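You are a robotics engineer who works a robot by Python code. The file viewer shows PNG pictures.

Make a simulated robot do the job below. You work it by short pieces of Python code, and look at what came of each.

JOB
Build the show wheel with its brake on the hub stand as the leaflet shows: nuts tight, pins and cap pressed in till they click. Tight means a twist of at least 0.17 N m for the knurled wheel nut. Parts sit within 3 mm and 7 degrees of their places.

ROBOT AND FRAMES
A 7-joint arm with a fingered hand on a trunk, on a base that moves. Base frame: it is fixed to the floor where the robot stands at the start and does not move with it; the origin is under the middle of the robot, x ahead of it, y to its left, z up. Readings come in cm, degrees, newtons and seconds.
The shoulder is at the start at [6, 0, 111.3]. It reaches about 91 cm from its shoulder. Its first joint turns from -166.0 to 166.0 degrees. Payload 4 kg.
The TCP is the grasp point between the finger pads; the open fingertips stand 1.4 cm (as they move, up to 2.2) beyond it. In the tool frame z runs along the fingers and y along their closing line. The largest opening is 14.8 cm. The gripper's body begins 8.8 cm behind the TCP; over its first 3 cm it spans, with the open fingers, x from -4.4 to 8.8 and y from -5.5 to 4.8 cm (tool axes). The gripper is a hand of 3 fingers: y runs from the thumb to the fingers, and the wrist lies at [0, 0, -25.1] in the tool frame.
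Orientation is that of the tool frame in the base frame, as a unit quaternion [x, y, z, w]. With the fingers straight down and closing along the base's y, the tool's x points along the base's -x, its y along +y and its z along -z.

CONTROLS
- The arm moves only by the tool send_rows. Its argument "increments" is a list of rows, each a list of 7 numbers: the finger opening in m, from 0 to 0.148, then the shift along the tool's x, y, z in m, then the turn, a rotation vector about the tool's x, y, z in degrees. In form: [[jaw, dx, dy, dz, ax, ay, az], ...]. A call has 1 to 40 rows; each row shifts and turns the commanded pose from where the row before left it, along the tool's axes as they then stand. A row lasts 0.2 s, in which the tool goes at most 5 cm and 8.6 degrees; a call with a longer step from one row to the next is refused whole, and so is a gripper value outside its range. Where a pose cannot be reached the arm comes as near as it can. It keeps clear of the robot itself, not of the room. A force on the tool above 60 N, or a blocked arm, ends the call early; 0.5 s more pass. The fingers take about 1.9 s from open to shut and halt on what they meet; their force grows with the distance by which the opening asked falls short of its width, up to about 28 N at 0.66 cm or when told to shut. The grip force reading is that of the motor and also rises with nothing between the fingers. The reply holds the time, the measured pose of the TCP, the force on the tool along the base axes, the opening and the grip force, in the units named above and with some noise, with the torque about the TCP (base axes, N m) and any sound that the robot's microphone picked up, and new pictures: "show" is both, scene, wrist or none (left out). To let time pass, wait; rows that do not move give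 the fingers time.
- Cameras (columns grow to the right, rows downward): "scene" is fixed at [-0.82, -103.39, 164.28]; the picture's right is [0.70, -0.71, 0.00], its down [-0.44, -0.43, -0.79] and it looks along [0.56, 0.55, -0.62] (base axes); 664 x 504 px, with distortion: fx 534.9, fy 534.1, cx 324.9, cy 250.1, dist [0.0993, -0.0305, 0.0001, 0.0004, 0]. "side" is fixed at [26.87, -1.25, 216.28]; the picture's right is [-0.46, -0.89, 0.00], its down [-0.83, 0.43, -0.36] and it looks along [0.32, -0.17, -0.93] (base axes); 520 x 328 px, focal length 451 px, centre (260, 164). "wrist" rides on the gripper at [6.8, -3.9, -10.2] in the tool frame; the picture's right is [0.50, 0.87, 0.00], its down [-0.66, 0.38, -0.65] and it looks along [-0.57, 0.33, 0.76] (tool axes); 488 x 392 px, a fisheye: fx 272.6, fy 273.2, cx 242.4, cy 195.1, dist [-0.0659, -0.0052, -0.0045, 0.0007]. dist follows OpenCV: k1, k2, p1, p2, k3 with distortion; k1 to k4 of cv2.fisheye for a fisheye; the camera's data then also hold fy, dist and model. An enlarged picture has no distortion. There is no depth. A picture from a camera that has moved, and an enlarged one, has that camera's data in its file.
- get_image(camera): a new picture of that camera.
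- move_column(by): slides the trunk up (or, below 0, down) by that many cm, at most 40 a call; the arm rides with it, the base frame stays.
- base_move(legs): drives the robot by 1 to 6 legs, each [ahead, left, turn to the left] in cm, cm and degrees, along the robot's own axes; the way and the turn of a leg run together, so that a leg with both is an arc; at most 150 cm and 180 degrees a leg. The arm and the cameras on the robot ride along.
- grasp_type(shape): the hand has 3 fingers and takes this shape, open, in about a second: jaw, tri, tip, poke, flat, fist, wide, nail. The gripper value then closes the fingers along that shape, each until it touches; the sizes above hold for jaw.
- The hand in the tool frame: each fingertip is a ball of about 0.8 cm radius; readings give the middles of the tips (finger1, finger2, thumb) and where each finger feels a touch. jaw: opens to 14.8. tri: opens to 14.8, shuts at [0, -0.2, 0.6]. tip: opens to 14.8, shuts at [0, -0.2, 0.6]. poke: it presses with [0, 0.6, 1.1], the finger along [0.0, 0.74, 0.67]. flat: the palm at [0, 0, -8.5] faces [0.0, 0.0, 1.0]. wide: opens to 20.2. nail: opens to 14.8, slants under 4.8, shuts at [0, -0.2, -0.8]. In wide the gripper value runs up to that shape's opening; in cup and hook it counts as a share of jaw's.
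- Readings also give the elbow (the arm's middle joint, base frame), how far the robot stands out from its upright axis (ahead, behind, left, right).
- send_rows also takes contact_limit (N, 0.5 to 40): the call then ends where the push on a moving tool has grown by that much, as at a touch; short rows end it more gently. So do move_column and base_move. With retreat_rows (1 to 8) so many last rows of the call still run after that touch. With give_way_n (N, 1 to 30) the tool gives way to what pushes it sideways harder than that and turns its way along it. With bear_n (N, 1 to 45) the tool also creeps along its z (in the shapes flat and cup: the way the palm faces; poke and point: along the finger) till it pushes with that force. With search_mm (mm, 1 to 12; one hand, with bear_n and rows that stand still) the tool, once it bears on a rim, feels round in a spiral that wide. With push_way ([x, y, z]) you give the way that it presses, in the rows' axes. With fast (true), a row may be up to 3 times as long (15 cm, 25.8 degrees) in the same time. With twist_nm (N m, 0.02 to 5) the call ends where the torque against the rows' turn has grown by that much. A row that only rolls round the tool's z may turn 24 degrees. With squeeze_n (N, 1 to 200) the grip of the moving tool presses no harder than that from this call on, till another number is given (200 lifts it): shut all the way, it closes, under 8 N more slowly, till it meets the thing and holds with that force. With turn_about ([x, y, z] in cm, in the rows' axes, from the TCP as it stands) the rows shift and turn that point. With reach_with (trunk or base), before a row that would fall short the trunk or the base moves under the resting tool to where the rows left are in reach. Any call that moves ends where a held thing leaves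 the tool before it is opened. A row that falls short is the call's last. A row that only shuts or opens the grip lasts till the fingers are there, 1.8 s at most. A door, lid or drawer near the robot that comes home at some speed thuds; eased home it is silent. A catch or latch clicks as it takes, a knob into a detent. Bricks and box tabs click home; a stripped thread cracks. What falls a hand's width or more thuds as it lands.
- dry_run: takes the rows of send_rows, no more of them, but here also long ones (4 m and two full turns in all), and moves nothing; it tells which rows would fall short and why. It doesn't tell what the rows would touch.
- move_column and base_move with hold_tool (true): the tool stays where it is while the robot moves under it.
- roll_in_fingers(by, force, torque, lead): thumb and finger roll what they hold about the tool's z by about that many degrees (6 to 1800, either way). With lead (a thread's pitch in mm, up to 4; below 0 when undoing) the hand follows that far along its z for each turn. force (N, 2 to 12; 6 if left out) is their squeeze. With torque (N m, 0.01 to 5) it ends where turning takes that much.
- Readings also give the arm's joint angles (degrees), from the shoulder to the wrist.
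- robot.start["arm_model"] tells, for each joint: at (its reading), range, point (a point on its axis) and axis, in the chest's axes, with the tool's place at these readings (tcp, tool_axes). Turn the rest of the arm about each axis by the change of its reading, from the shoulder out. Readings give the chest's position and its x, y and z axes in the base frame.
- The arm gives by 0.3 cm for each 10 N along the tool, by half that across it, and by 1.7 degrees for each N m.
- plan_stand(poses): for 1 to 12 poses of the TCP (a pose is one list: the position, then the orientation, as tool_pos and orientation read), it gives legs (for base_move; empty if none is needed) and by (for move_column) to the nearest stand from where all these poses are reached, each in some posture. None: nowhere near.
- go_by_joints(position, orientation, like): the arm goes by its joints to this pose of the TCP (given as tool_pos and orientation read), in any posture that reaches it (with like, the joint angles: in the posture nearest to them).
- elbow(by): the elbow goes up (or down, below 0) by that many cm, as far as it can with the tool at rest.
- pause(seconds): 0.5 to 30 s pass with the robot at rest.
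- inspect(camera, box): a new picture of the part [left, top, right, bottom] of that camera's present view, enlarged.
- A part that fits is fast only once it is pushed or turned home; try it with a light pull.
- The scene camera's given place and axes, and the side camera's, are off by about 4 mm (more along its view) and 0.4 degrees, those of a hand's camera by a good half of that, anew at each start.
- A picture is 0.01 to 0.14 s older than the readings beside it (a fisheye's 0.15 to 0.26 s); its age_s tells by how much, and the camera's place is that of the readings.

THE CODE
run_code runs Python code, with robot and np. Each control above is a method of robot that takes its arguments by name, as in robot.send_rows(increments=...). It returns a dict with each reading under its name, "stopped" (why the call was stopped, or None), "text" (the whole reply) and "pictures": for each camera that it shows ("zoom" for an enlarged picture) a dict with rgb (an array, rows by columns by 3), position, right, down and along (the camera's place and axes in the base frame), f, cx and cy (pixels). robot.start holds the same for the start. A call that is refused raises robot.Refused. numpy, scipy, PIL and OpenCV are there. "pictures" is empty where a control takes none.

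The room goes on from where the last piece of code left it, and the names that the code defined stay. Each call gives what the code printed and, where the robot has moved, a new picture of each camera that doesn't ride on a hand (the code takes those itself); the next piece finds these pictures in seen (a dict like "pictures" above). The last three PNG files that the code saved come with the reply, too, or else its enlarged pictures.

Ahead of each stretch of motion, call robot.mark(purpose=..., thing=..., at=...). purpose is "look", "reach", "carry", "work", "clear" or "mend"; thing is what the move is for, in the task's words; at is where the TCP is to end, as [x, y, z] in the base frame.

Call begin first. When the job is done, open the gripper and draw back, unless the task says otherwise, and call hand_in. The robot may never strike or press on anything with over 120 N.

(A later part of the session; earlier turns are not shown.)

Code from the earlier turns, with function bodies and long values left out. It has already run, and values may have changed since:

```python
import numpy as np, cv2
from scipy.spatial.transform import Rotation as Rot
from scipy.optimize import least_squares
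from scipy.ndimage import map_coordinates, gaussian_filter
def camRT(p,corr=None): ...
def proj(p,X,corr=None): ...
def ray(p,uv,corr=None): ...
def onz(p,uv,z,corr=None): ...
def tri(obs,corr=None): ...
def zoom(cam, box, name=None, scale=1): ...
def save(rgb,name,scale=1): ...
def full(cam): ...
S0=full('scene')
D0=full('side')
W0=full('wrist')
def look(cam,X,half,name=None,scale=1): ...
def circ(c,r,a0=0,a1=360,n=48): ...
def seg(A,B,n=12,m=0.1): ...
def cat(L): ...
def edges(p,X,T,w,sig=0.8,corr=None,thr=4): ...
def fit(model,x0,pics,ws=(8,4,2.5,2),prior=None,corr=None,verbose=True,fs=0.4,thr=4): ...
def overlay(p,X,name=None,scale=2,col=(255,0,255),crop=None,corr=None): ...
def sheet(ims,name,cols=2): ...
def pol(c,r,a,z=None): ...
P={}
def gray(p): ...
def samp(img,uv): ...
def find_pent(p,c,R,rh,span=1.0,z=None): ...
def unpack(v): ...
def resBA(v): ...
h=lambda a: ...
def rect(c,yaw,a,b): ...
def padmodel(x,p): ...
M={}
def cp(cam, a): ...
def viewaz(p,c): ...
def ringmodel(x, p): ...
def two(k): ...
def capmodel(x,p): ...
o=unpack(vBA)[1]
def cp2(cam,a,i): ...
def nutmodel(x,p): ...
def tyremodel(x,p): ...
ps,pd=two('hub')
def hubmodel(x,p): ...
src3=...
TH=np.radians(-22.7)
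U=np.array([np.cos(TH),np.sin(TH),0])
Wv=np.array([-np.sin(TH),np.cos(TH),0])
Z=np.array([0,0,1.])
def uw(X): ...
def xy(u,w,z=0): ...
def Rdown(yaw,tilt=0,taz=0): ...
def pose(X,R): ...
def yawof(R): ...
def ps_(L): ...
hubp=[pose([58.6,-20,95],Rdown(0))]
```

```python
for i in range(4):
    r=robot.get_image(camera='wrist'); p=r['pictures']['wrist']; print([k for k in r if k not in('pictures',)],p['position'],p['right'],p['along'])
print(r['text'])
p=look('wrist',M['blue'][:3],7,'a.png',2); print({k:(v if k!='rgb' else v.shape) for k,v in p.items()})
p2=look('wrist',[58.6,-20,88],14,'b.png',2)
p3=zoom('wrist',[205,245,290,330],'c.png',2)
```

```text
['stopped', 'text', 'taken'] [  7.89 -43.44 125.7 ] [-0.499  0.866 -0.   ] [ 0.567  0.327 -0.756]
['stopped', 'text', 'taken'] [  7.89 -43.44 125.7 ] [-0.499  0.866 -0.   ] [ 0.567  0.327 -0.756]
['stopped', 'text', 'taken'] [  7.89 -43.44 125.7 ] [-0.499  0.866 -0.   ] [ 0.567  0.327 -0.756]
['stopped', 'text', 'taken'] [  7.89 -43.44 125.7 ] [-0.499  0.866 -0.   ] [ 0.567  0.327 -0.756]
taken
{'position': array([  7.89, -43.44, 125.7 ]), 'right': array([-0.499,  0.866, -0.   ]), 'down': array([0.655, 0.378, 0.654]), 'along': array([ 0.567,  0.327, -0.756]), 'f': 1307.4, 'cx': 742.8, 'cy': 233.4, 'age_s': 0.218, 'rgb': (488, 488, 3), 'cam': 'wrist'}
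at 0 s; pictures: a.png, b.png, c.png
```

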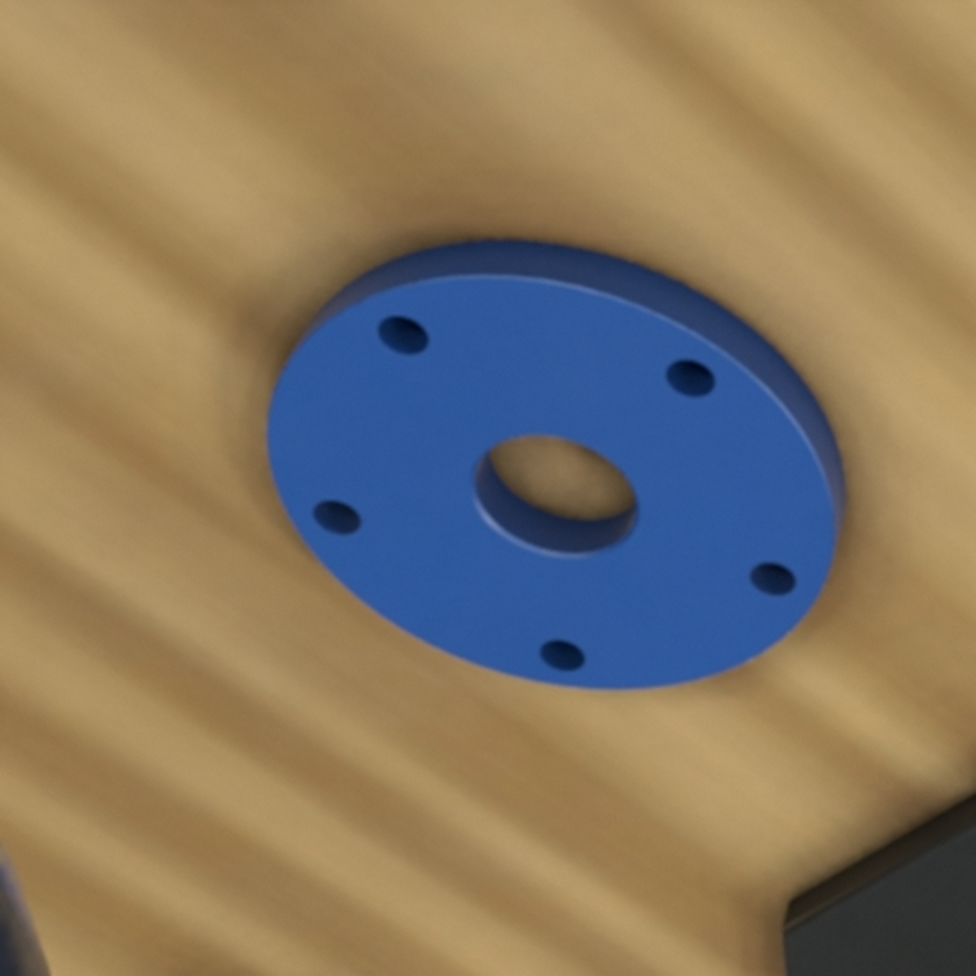

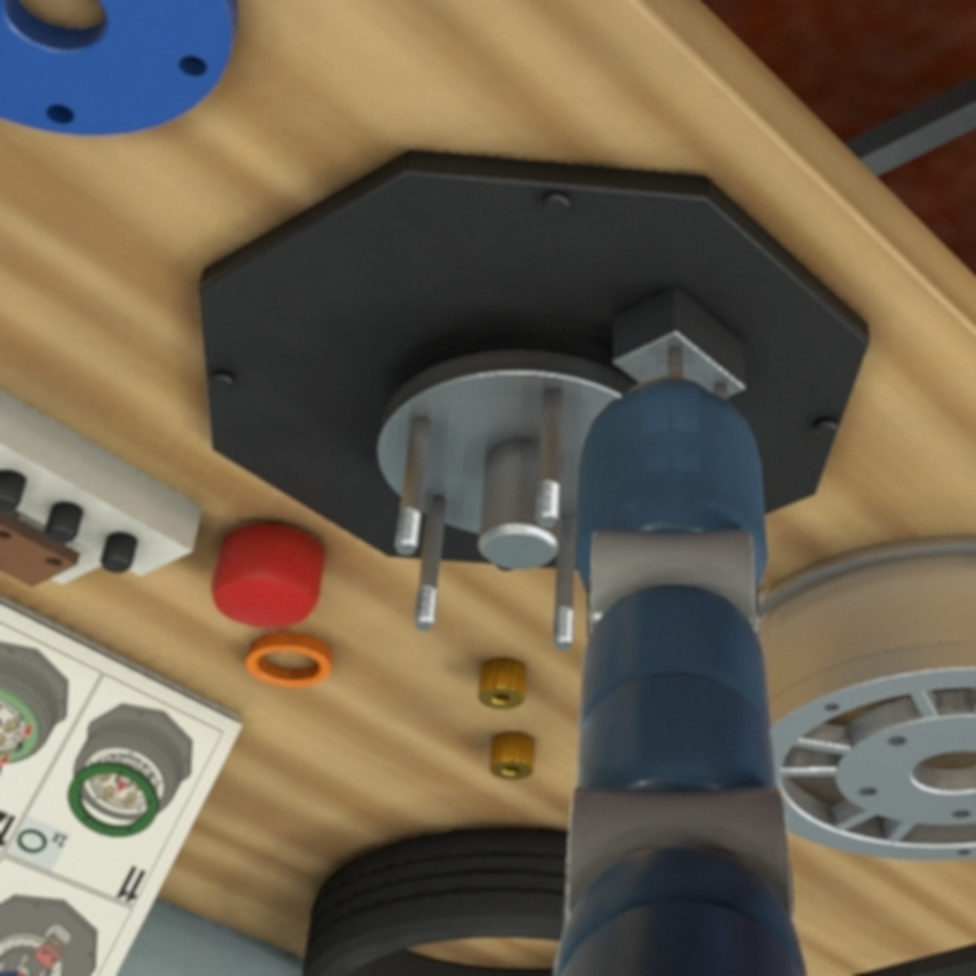

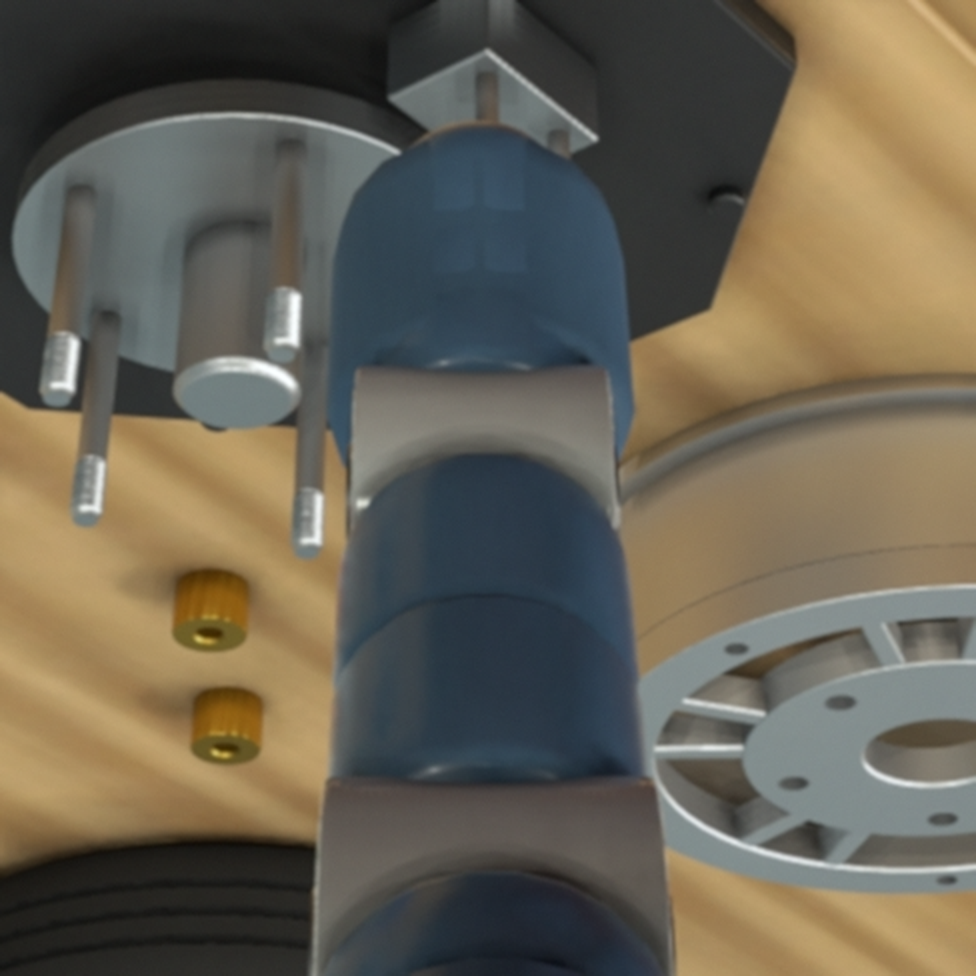

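```python
src4=r'''
ST={}
def upd(r):
    if 'tool_pos' in r:
        ST.clear(); ST.update({k:v for k,v in r.items() if k!='pictures'})
    return r
def cur(): return np.array(ST['tool_pos'],float),Rot.from_quat(ST['orientation'])
def yawof(R):
    m=R.as_matrix(); return np.degrees(np.arctan2(m[1,1]-m[0,0]*0,m[0,1]))-90
def brief(r):
    skip=('text','pictures','elbow','trunk travel left (down, up)','stands out','chest axes','shape','chest position','orientation')
    o={k:v for k,v in r.items() if k not in skip and v is not None}
    if 'orientation' in r:
        R=Rot.from_quat(r['orientation']); o['yaw']=round(float(yawof(R)),2); o['z_axis']=np.round(R.as_matrix()[:,2],4).tolist()
    print('; '.join(f'{k}: {v}' for k,v in o.items()))
def path(wps,start=None,j0=None,v=4.0,w=7.5,blend=4.0,ease=2.0):
    """wps: (pos, Rot or None, jaw cm or None). Rounded corners, eased ends. -> list of (pos,Rot,jaw)"""
    p0,R0=start or cur(); j=j0 if j0 is not None else JAW[0]
    Ps=[np.array(p0,float)];Rs=[R0];Js=[j]
    for a in wps:
        Ps.append(np.array(a[0],float)); Rs.append(a[1] if len(a)>1 and a[1] is not None else Rs[-1]); Js.append(a[2] if len(a)>2 and a[2] is not None else Js[-1])
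    n=len(Ps)-1
    dR=[(Rs[i+1]*Rs[i].inv()).as_rotvec() for i in range(n)]
    L=[max(np.linalg.norm(Ps[i+1]-Ps[i])/v,np.degrees(np.linalg.norm(dR[i]))/w,1e-3) for i in range(n)]
    S=np.r_[0,np.cumsum(L)]
    def lin(s):
        i=int(np.clip(np.searchsorted(S,s,side='right')-1,0,n-1)); f=np.clip((s-S[i])/L[i],0,1)
        return Ps[i]+(Ps[i+1]-Ps[i])*f, Rot.from_rotvec(dR[i]*f)*Rs[i], Js[i]+(Js[i+1]-Js[i])*f
    def at(s):
        p,R,j=lin(s)
        for i in range(1,n):
            b=min(blend/v,L[i-1]/2,L[i]/2)
            if abs(s-S[i])<b:
                t=(s-S[i]+b)/(2*b); A=lin(S[i]-b)[0]; B=lin(S[i]+b)[0]; p=(1-t)**2*A+2*t*(1-t)*Ps[i]+t*t*B
        return p,R,j
    tot=S[-1]; N=int(np.ceil(tot+ease-1e-6)) if tot>ease else max(1,int(np.ceil(2*np.sqrt(tot*ease))))
    k=np.arange(N)+0.5; sp=np.minimum(1,np.minimum(k,N-k)/max(ease,1e-3)); s=np.cumsum(sp)/sp.sum()*tot
    return [at(x) for x in s]
def torows(seq,start=None):
    p,R=start or cur(); rows=[]
    for q,Rq,j in seq:
        rows.append([float(max(j,0))/100,*[float(a) for a in R.inv().apply(q-p)/100],*[float(a) for a in np.degrees((R.inv()*Rq).as_rotvec())]]); p,R=q,Rq
    return rows
JAW=[14.8]
def send(rows,quiet=False,**kw):
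    for i in range(0,len(rows),40):
        r=upd(robot.send_rows(increments=rows[i:i+40],**kw)); JAW[0]=rows[min(i+39,len(rows)-1)][0]*100
        if r['stopped']: break
    if not quiet: brief(r)
    return r
def go(wps,v=4.0,w=7.5,blend=4.0,ease=2.0,check=True,hold=0,quiet=False,start=None,**kw):
    rows=torows(path(wps,start=start,v=v,w=w,blend=blend,ease=ease),start=start)
    rows+=[[rows[-1][0],0,0,0,0,0,0]]*hold
    if check:
        d=robot.dry_run(increments=rows[:40])
        if 'every row is in reach' not in d['text']: raise RuntimeError(d['text'])
    return send(rows,quiet=quiet,**kw)
def dry(wps,**kw):
    rows=torows(path(wps,**kw)); d=robot.dry_run(increments=rows[:40]); print(len(rows),d['text']); return d
def grip(j,n=1,**kw): return send([[j/100,0,0,0,0,0,0]]*n,**kw)
def mark(purpose,thing,at): robot.mark(purpose=purpose,thing=thing,at=[round(float(a),1) for a in at])
def tips():
    p,R=cur(); return p+R.apply(np.array(ST['fingertips']))
def drive(u,w,head=-22.7,**kw):
    x,y,h=ST['robot x, y, heading']; D=xy(u,w)[:2]-[x,y]; dh=head-h; a=np.radians(-(h+dh/2)); k=1 if abs(dh)<1e-3 else np.radians(dh/2)/np.sin(np.radians(dh/2))
    leg=[float(k*(D[0]*np.cos(a)-D[1]*np.sin(a))),float(k*(D[0]*np.sin(a)+D[1]*np.cos(a))),float(dh)]
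    r=upd(robot.base_move(legs=[leg],**kw)); brief(r); print('base u,w',uw(r['robot x, y, heading']).round(2),'chest',r['chest position']); return r
AM=robot.start['arm_model']
def fk(q):
    R=Rot.identity(); t=np.zeros(3); pts=[]
    for i in range(7):
        a=np.array(AM['axis'][i]); p=np.array(AM['point'][i]); pts.append(R.apply(p)+t)
        Ri=Rot.from_rotvec(a/np.linalg.norm(a)*np.radians(q[i]-AM['at'][i])); t=t+R.apply(p-Ri.apply(p)); R=R*Ri
    return R.apply(AM['tcp'])+t, R*Rot.from_matrix(np.array(AM['tool_axes']).T), np.array(pts)
'''
open('/workdir/lib4.py','w').write(src4); exec(src4); upd(robot.start)
# landmarks in the fixed cameras' frame: name -> (centre, radius)
LM={}
for k,rh in (('blue',.47),('disc',.47),('rimS',.465),('rimP',.345),('green',.365)):
    c,R,ph=o[k]
    for i in range(5): LM[f'{k}{i}']=(pol(c,R,ph+72*i),rh)
for k in ('padL','padR','cal'):
    x=M[k]; K,u_,w_=rect(x[:3],x[3],x[4],x[5])
    for i,sg in enumerate((1,-1)): LM[f'{k}{i}']=(x[:3]+u_*x[6]+w_*sg*x[7],0.385)
for i in range(5): LM[f'stud{i}']=(pol(M['hub'][:3],M['hub'][3],M['hub'][4]+72*i),0.285)
WOBS=[]
def sight(names,half,pid,ws=(14,8,4,3),show=None,cam='wrist'):
    C=np.array([LM[n][0] for n in names]); p=look(cam,C.mean(0),half); 
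    x=fit(lambda x,p:cat([circ(LM[n][0]+[x[0],x[1],0],LM[n][1],n=24) for n in names]),[0,0],[p],ws=ws)
    out=[]
    for n in names:
        c,r=LM[n]; y=fit(lambda y,p:circ([y[0],y[1],c[2]],y[2],n=32),[c[0]+x[0],c[1]+x[1],r],[p],ws=(3,2.5),verbose=False)
        e,nn,ok=fit.E[0]; X=circ([y[0],y[1],c[2]],y[2],n=32)[0]; res=np.abs(((proj(p,X)-e)*nn).sum(1))
        good=ok.sum()>=28 and np.median(res)<0.5 and abs(y[2]-r)<0.06
        print('  ',n,(y[:2]-c[:2]).round(3),round(y[2],3),round(np.median(res),2),good)
        if good: WOBS.append((pid,p,n,proj(p,np.array([y[0],y[1],c[2]])))); out.append(X)
    if show: return overlay(p,np.concatenate(out) if out else None,scale=show)
ims=[sight([f'blue{i}' for i in range(5)],7,0,show=1.5), sight([f'rimS{i}' for i in range(5)],8,0,ws=(8,4,3),show=1.5)]
sheet(ims,'a.png')
```

```text
[-0.305 -0.306] [('wrist', 37, 120, 0.81)]
   blue0 [-1.135 -2.211] 2.537 29.45 False
   blue1 [-1.19  -2.198] 2.521 30.86 False
   blue2 [-0.529 -0.853] 1.044 1.11 False
   blue3 [-0.316 -0.323] 0.506 1.11 False
   blue4 [-0.472 -0.288] 0.563 0.94 False
[-0.204 -0.443] [('wrist', 35, 120, 0.28)]
   rimS0 [-0.485  0.455] -0.443 0.12 False
   rimS1 [-0.386 -0.027] 0.02 0.24 False
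   rimS2 [-0.319 -0.033] 0.044 0.3 False
   rimS3 [-0.189 -0.451] 0.488 0.51 False
   rimS4 [-0.232 -0.438] 0.481 1.33 False
at 0 s; pictures: a.png
```

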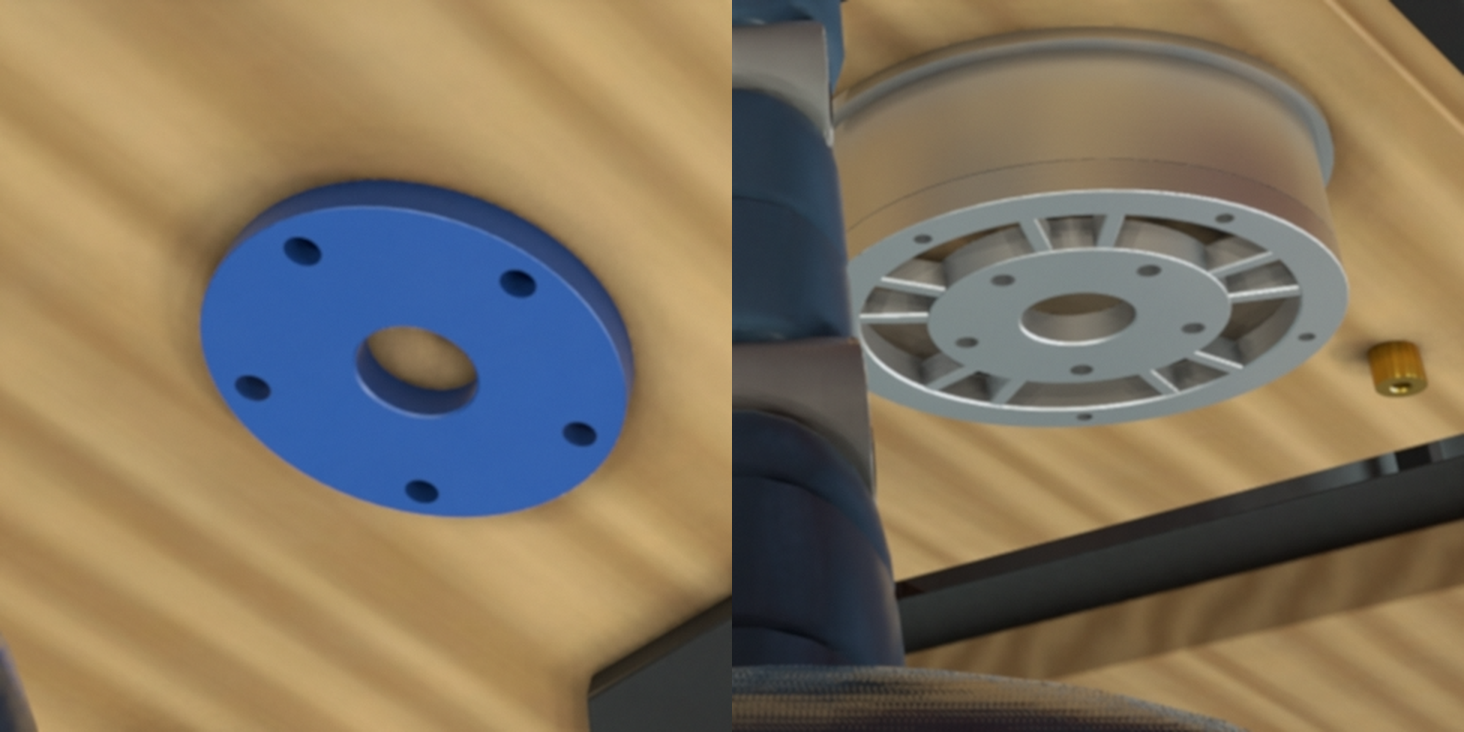

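```python
src5=r'''
def align2d(p,X,T,m=25,sig=1.5,cap=12):
    g=np.stack([gaussian_filter(p['rgb'][...,i].astype(float),sig) for i in range(3)]); gy,gx=np.gradient(g,axis=(1,2))
    uv=proj(p,X); t=proj(p,X+0.01*T)-uv; t/=np.linalg.norm(t,axis=1,keepdims=True); n=np.stack([t[:,1],-t[:,0]],-1)
    d=np.arange(-m,m+1); H,W=g.shape[1:]; S=np.zeros((len(d),len(d)))
    for (u,v),nn in zip(uv,n):
        uu=np.clip(int(round(u))+d,0,W-1); vv=np.clip(int(round(v))+d,0,H-1)
        a=gx[:,vv][:,:,uu]*nn[0]+gy[:,vv][:,:,uu]*nn[1]; S+=np.minimum(np.linalg.norm(a,axis=0),cap)
    k=np.unravel_index(S.argmax(),S.shape); sh=np.array([d[k[1]],d[k[0]]],float)
    c=X.mean(0); return onz(p,proj(p,c)+sh,c[2])-c, S.max()/len(uv)
def sight(names,half,pid,show=None,cam='wrist',m=25,p=None,store=True):
    C=np.array([LM[n][0] for n in names]); p=p or look(cam,C.mean(0),half)
    x,sc=align2d(p,*cat([circ(*LM[n],n=24) for n in names]),m=m)
    out=[]; txt=[]
    for n in names:
        c,r=LM[n]; y=fit(lambda y,p:circ([y[0],y[1],c[2]],y[2],n=32),[c[0]+x[0],c[1]+x[1],r],[p],ws=(4,3,2.5),verbose=False,prior=[1,1,0.03])
        e,nn,ok=fit.E[0]; X=circ([y[0],y[1],c[2]],y[2],n=32)[0]; res=np.abs(((proj(p,X)-e)*nn).sum(1))
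        good=ok.sum()>=24 and np.median(res)<0.7 and abs(y[2]-r)<0.06
        txt.append(f'{n} {(y[:2]-c[:2]).round(3)} r{y[2]:.3f} e{np.median(res):.2f} {"" if good else "BAD"}')
        if good:
            out.append(X)
            if store: WOBS.append((pid,p,n,proj(p,np.array([y[0],y[1],c[2]]))))
    print(' | '.join(txt))
    if show: return overlay(p,np.concatenate(out) if out else None,scale=show)
'''
open('/workdir/lib5.py','w').write(src5); exec(src5)
WOBS=[]
ims=[sight([f'blue{i}' for i in range(5)],7,0,show=1.5), sight([f'rimS{i}' for i in range(5)],6,0,show=1.5),sight([f'stud{i}' for i in range(5)],6,0,show=1.5),sight([f'green{i}' for i in range(5)],12,0,show=1.5)]
sheet(ims,'a.png')
```

```text
blue0 [0.04  0.531] r0.451 e0.03  | blue1 [0.06 0.49] r0.452 e0.04  | blue2 [0.112 0.471] r0.454 e0.06  | blue3 [0.13  0.499] r0.456 e0.05  | blue4 [0.083 0.541] r0.453 e0.04 
rimS0 [-0.471  0.44 ] r0.435 e0.05  | rimS1 [-0.415  0.434] r0.435 e0.07  | rimS2 [-0.361  0.442] r0.435 e0.10  | rimS3 [-0.382  0.453] r0.433 e0.09  | rimS4 [-0.45   0.454] r0.430 e0.09 
stud0 [-0.793  0.357] r0.246 e0.34  | stud1 [-0.79   0.269] r0.244 e0.34  | stud2 [-0.527  0.275] r0.391 e0.62 BAD | stud3 [-0.672  0.289] r0.261 e0.67  | stud4 [-0.687  0.39 ] r0.260 e0.56 
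green0 [-0.026  0.933] r0.348 e0.07  | green1 [0.095 0.856] r0.365 e1.16 BAD | green2 [0.189 0.73 ] r0.340 e0.10  | green3 [0.203 0.822] r0.336 e0.08  | green4 [0.087 0.955] r0.337 e0.07
at 0 s; pictures: a.png
```

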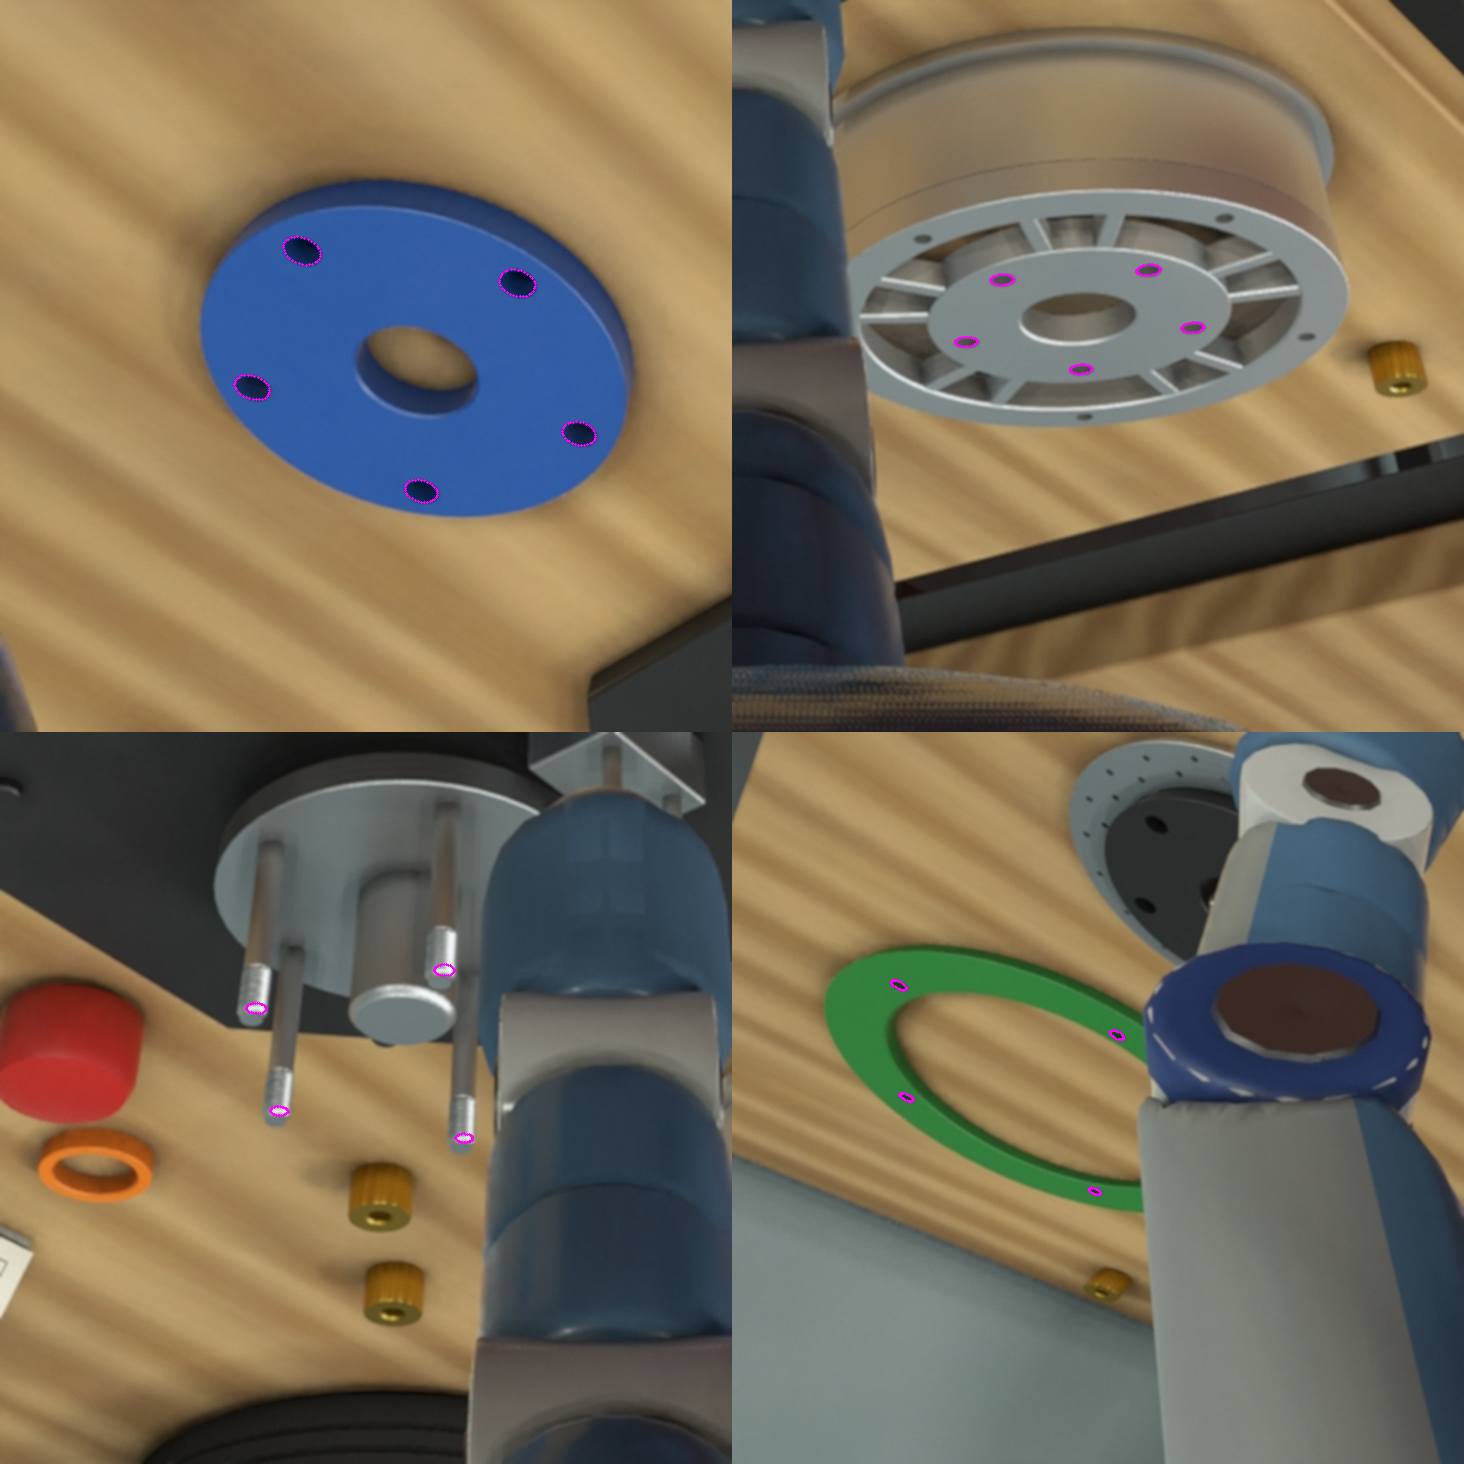

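```python
WOBS=[w for w in WOBS if not w[2].startswith('stud')]
p0,R0=cur(); FT0={'pose':(p0,R0),'tips':np.array(ST['fingertips']),'w':[look('wrist',t,1.8) for t in tips()],'s':[look('scene',t,2) for t in tips()],'d':look('side',tips()[1],2)}
mark('reach','brake pad',[0.9225*33.7+0.3859*-51.4,-0.3859*33.7+0.9225*-51.4,115.6])
r=drive(19,-12)
print(r['text'])
```

```text
t: 2.1; tool_pos: [11.13, -60.77, 115.53]; wrist_force: [-0.7, -0.3, 0.2]; wrist_torque: [-0.04, 0.03, 0.04]; gripper_width: 14.78; finger_force: 0.1; fingertips: [[7.05, 4.12, 0.55], [-7.11, 4.06, 0.63], [0.07, -8.17, 0.61]]; joint angles: [-40.6, -43.3, -80.3, 95.1, -42.6, 92.9, -128.8]; robot x, y, heading: [12.96, -18.64, -22.7]; yaw: -22.84; z_axis: [0.0004, 0.002, -1.0]
base u,w [ 19.15 -12.19] chest [12.87, -18.68, 111.21]
t: 2.1
tool_pos: [11.13, -60.77, 115.53]
orientation: [0.198, 0.98, 0.001, 0.0]
wrist_force: [-0.7, -0.3, 0.2]
wrist_torque: [-0.04, 0.03, 0.04]
gripper_width: 14.78
finger_force: 0.1
shape: jaw
fingertips: [[7.05, 4.12, 0.55], [-7.11, 4.06, 0.63], [0.07, -8.17, 0.61]]
joint angles: [-40.6, -43.3, -80.3, 95.1, -42.6, 92.9, -128.8]
elbow: [-2.17, -31.47, 136.24]
trunk travel left (down, up): [-54.8, 4.2]
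robot x, y, heading: [12.96, -18.64, -22.7]
stands out: [26.1, 32.3, 31.6, 48.6]
chest position: [12.87, -18.68, 111.21]
chest axes: [[0.9222, -0.3866, 0.0002], [0.3866, 0.9222, -0.0001], [-0.0001, 0.0002, 1.0]]
at 2 s; pictures: scene, side, 095_zoom.png, 096_zoom.png, 097_zoom.png
```

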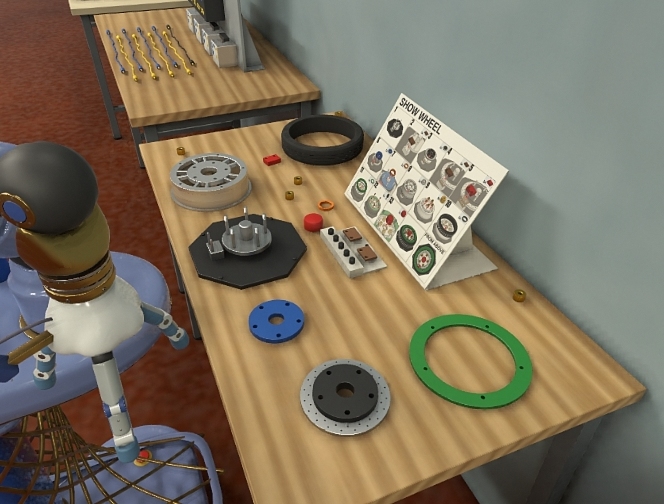

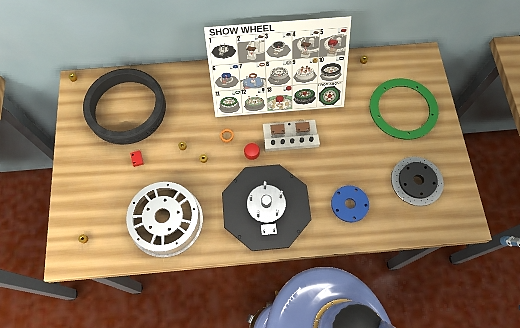

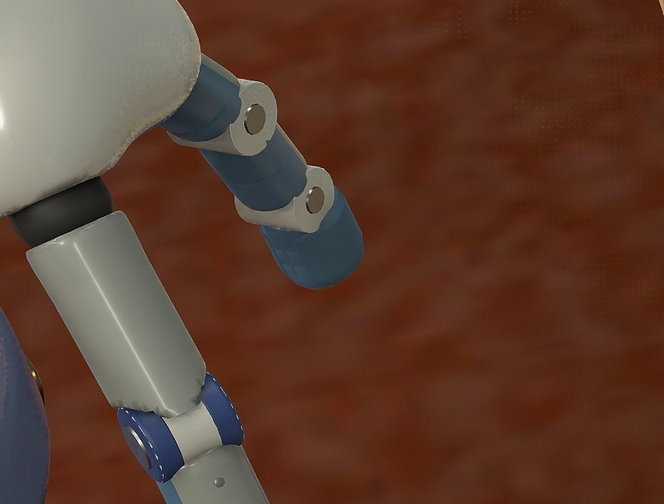

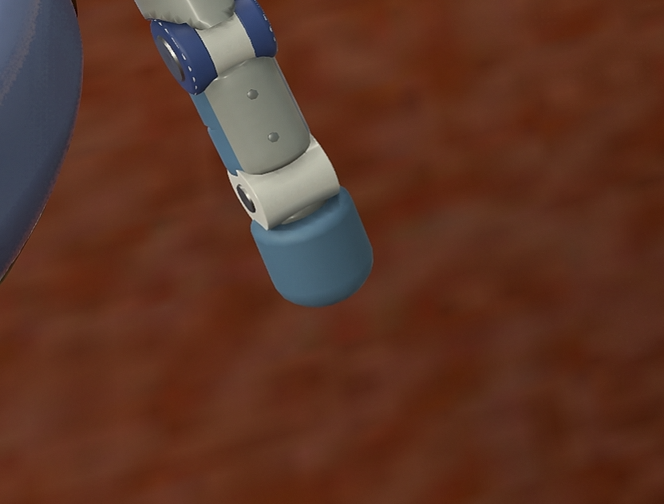

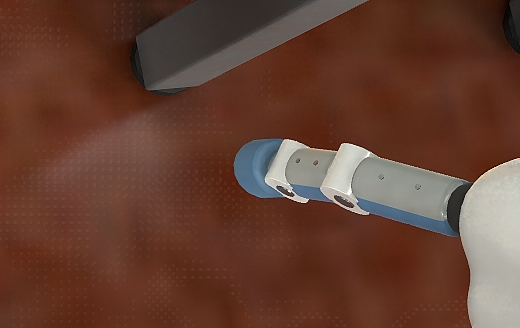

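```python
W1=full('wrist'); save(W1['rgb'],'b.png',2)
ims=[sight([f'blue{i}' for i in range(5)],7,1,show=1.2), sight([f'disc{i}' for i in range(5)],7,1,show=1.2),sight([f'rimS{i}' for i in range(5)],6,1,show=1.2),sight([f'green{i}' for i in range(5)],12,1,show=1.2)]
sheet(ims,'a.png')
a=zoom('scene',[60,230,230,440]); b=zoom('side',[240,250,400,328]); sheet([a['rgb'],b['rgb']],'c.png')
D1=full('side'); print([uw(onz(D1,(325,266.5),z)).round(1) for z in (80,85,90,95)])
S1=full('scene'); print([uw(onz(S1,(171,297),z)).round(1) for z in (80,85,90,95)])
```

```text
blue0 [0.221 0.701] r0.451 e0.03  | blue1 [0.219 0.676] r0.450 e0.04  | blue2 [0.26  0.646] r0.454 e0.03  | blue3 [0.291 0.655] r0.455 e0.03  | blue4 [0.267 0.693] r0.452 e0.03 
disc0 [0.409 0.71 ] r0.454 e0.07  | disc1 [0.406 0.671] r0.458 e0.02  | disc2 [0.444 0.634] r0.459 e0.05  | disc3 [0.479 0.643] r0.460 e0.03  | disc4 [0.457 0.693] r0.457 e0.04 
rimS0 [-1.513 -1.2  ] r0.465 e1.25 BAD | rimS1 [-1.084 -1.101] r0.473 e0.70 BAD | rimS2 [-1.513 -1.2  ] r0.465 e1.02 BAD | rimS3 [-1.513 -1.2  ] r0.465 e1.16 BAD | rimS4 [-1.912 -1.701] r0.340 e0.33 BAD
green0 [0.219 0.985] r0.334 e0.05  | green1 [0.252 0.88 ] r0.330 e0.03  | green2 [0.374 0.811] r0.331 e0.03  | green3 [0.433 0.87 ] r0.332 e0.01  | green4 [0.336 0.985] r0.332 e0.04 
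[array([ 43.2, -11.9]), array([ 42.5, -11.1]), array([ 41.9, -10.4]), array([41.2, -9.6])]
[array([42.4,  0.3]), array([42.2, -5.4]), array([ 42. , -11.1]), array([ 41.8, -16.8])]
at 2 s; pictures: b.png, a.png, c.png
```

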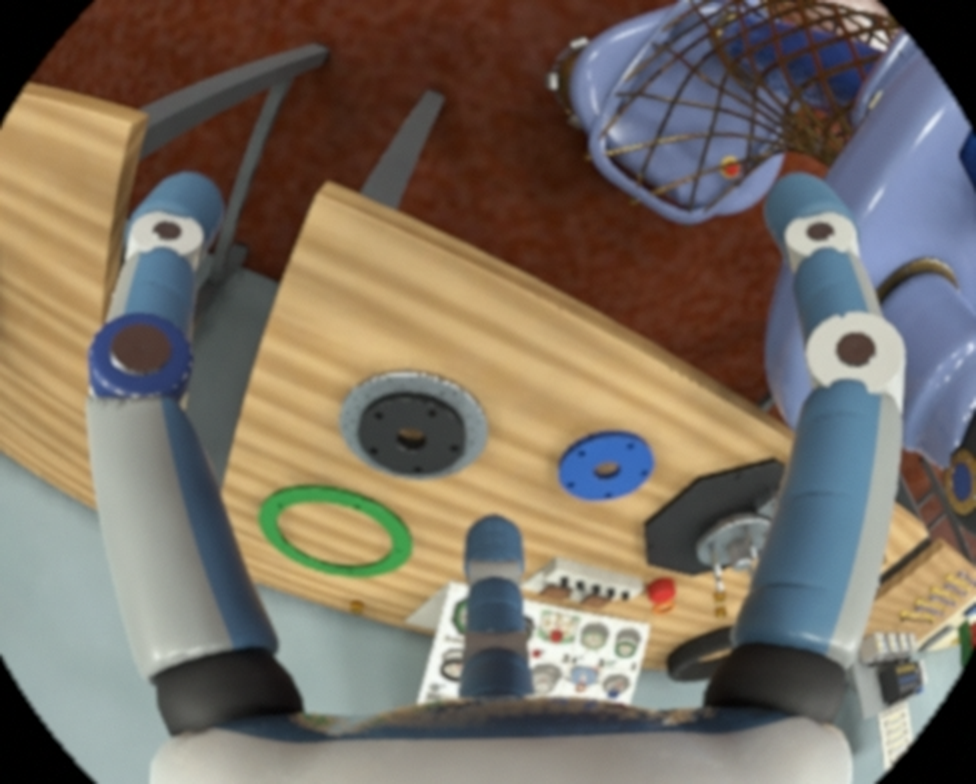

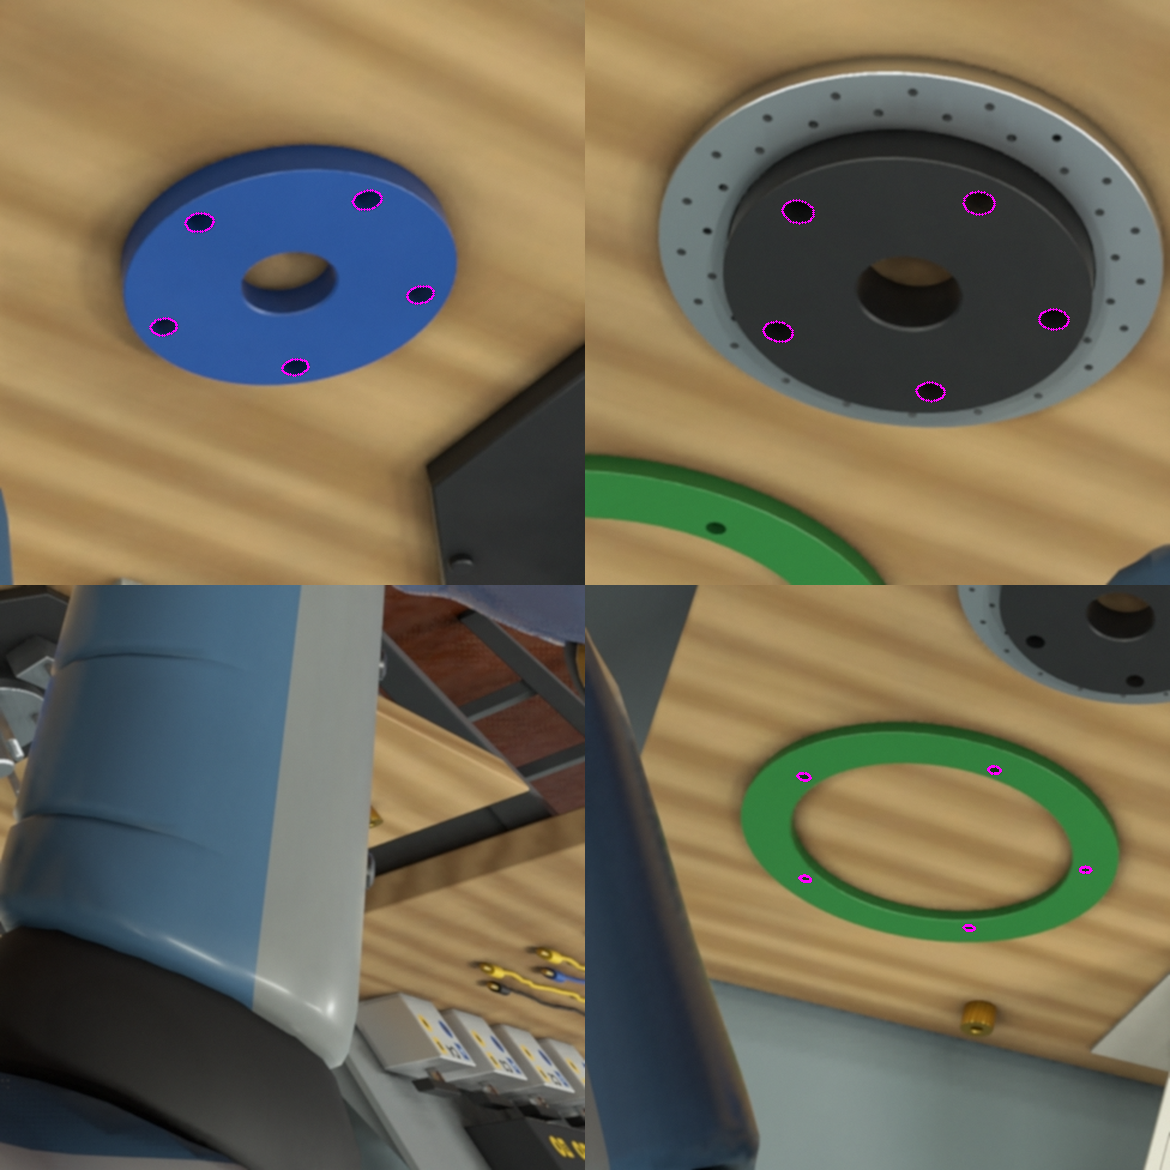

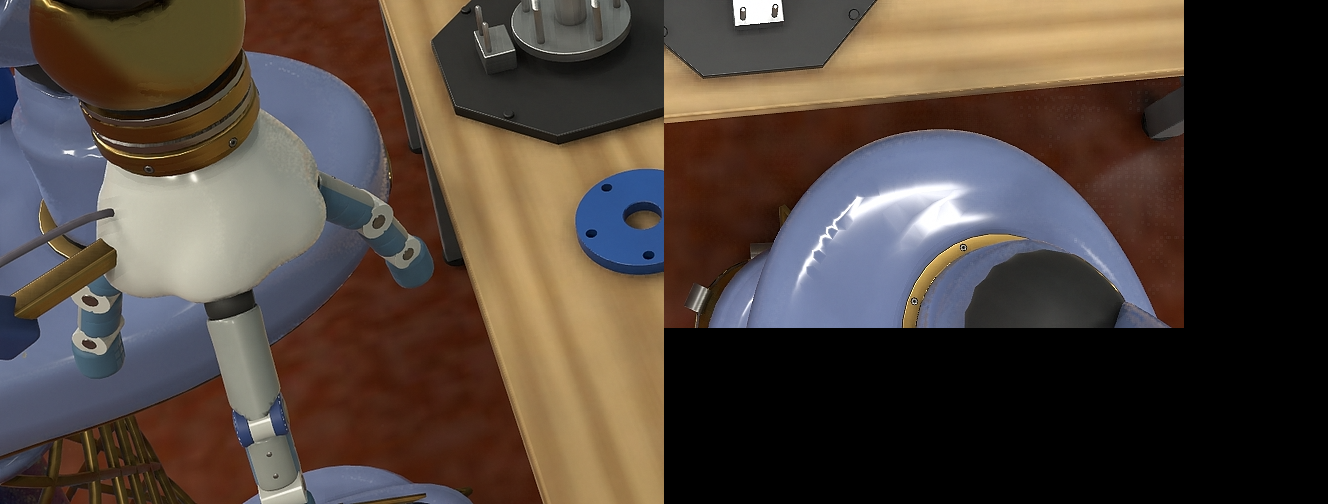

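```python
src6=r'''
def calib(verbose=True,use=None,sp=0.05,sr=0.08):
    """similarity (fixed cameras' frame -> robot frame) and the hand camera's mount"""
    OB=[w for w in WOBS if use is None or w[0] in use]; ids=sorted({w[0] for w in OB}); c0=np.array([62,-25,88.])
    def sim(v,X): return c0+v[:3]+(1+v[6]/100)*Rot.from_rotvec(np.radians(v[3:6])).apply(X-c0)
    def res(v):
        r=[]
        for pid,p,n,uv in OB:
            k=13+6*ids.index(pid); corr={'wrist':v[7:13]+v[k:k+6]}; X=sim(v,LM[n][0]); d=np.linalg.norm(X-p['position'])
            r.append((proj(p,X,corr)-uv)/np.hypot(0.3,0.012*p['f']/d))
        r.append(v[:13]/np.array([.35,.35,.45,.1,.1,.2,.45,.2,.2,.25,.25,.25,.25])); r.append(v[13:]/np.tile([sp]*3+[sr]*3,len(ids)))
        return np.concatenate(r)
    s=least_squares(res,np.zeros(13+6*len(ids)),loss='soft_l1',f_scale=2); v=s.x; sd=np.sqrt(np.diag(np.linalg.inv(s.jac.T@s.jac)))
    if verbose:
        print('sim',v[:7].round(3),'sd',sd[:7].round(3)); print('wrist',v[7:13].round(3),'sd',sd[7:13].round(3)); print('rms',np.sqrt(np.mean(s.fun[:2*len(OB)]**2)).round(2))
        print('pose dev',v[13:].reshape(-1,6).round(3))
    return v,(lambda X:sim(v,np.asarray(X,float)))
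'''
open('/workdir/lib6.py','w').write(src6); exec(src6)
v,SIM=calib()
def pinch_tcp(mid,R,r,zt=0.6): return np.array(mid)-R.apply([0.433*r,-0.25*r,zt])
Rp=Rdown(-52.64,20,-22.64)
padc=SIM(M['padR'][:3]); print(padc)
hov=pinch_tcp(padc-0.4*U+[0,0,6.5],Rp,3.48,1.0); print(hov)
p0,R0=cur()
wps=[(xy(55,-32,108),Rdown(-38,8,-22.7),10),(hov,Rp,6.5)]
dry(wps)
```

```text
sim [ 0.133  0.119  0.145 -0.02   0.066  0.238 -0.453] sd [0.256 0.23  0.242 0.084 0.093 0.14  0.3  ]
wrist [-0.204 -0.032  0.016 -0.121 -0.236  0.072] sd [0.151 0.165 0.19  0.103 0.119 0.129]
rms 0.18
pose dev [[ 0.     0.029  0.005  0.002 -0.02  -0.036]
 [-0.011 -0.031 -0.004 -0.014 -0.002  0.044]]
[ 76.074 -42.171  87.282]
[ 76.898 -42.514  95.317]
20 every row is in reach
fingertips at the last pose, as now bent (base frame): [[76.3, -34.6, 93.3], [84.2, -45.6, 97.5], [70.8, -47.7, 93.3]]
at 2 s; pictures: scene, side
```

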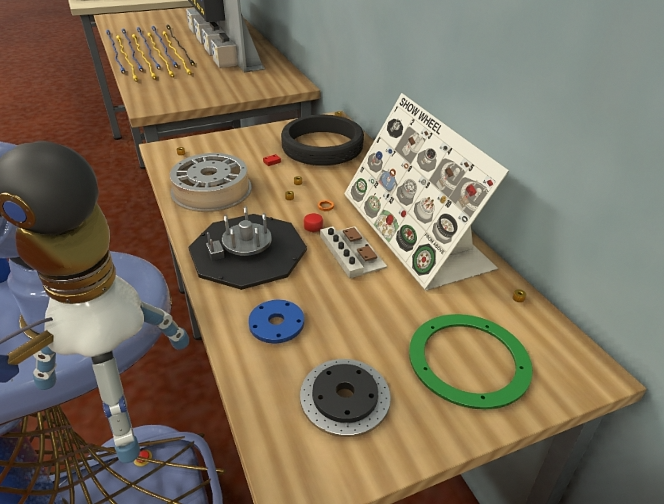

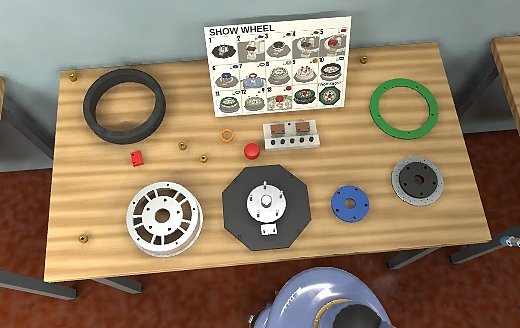

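```python
mark('reach','brake pad',hov)
r=go(wps,hold=2); print(r['elbow'],r['stands out'],r['chest position'])
W2=full('wrist'); save(W2['rgb'],'b.png',2)
ims=[sight(['padR0','padR1'],3,2,show=1.2,m=45), sight(['padL0','padL1'],3,2,show=1.2,m=45)]
sheet(ims,'a.png')
a=look('scene',cur()[0]+[0,0,-2],8,'c.png',1.6)
```

```text
t: 7.1; tool_pos: [76.82, -42.57, 95.14]; wrist_force: [-0.2, 0.4, -0.6]; mean force: [0.47, 0.16, 0.17]; wrist_torque: [-0.02, 0.01, 0.04]; gripper_width: 6.52; finger_force: 0.0; fingertips: [[3.44, 1.88, 0.56], [-3.51, 2.04, 0.64], [-0.04, -4.0, 0.66]]; joint angles: [-148.4, -56.8, -121.0, 83.2, -64.3, 52.8, -19.1]; joints allow a turn about the tool's z of: [200.0, -150.0]; robot x, y, heading: [12.95, -18.6, -22.7]; yaw: -50.78; z_axis: [0.3163, -0.129, -0.9398]
[37.87, -42.99, 128.57] [74.0, 32.3, 31.6, 32.1] [12.87, -18.69, 111.51]
padR0 [0.512 0.175] r0.376 e0.26  | padR1 [0.529 0.153] r0.374 e0.25 
padL0 [0.504 0.245] r0.357 e0.09  | padL1 [0.504 0.225] r0.363 e0.14
at 7 s; pictures: scene, side, b.png, a.png, c.png
```

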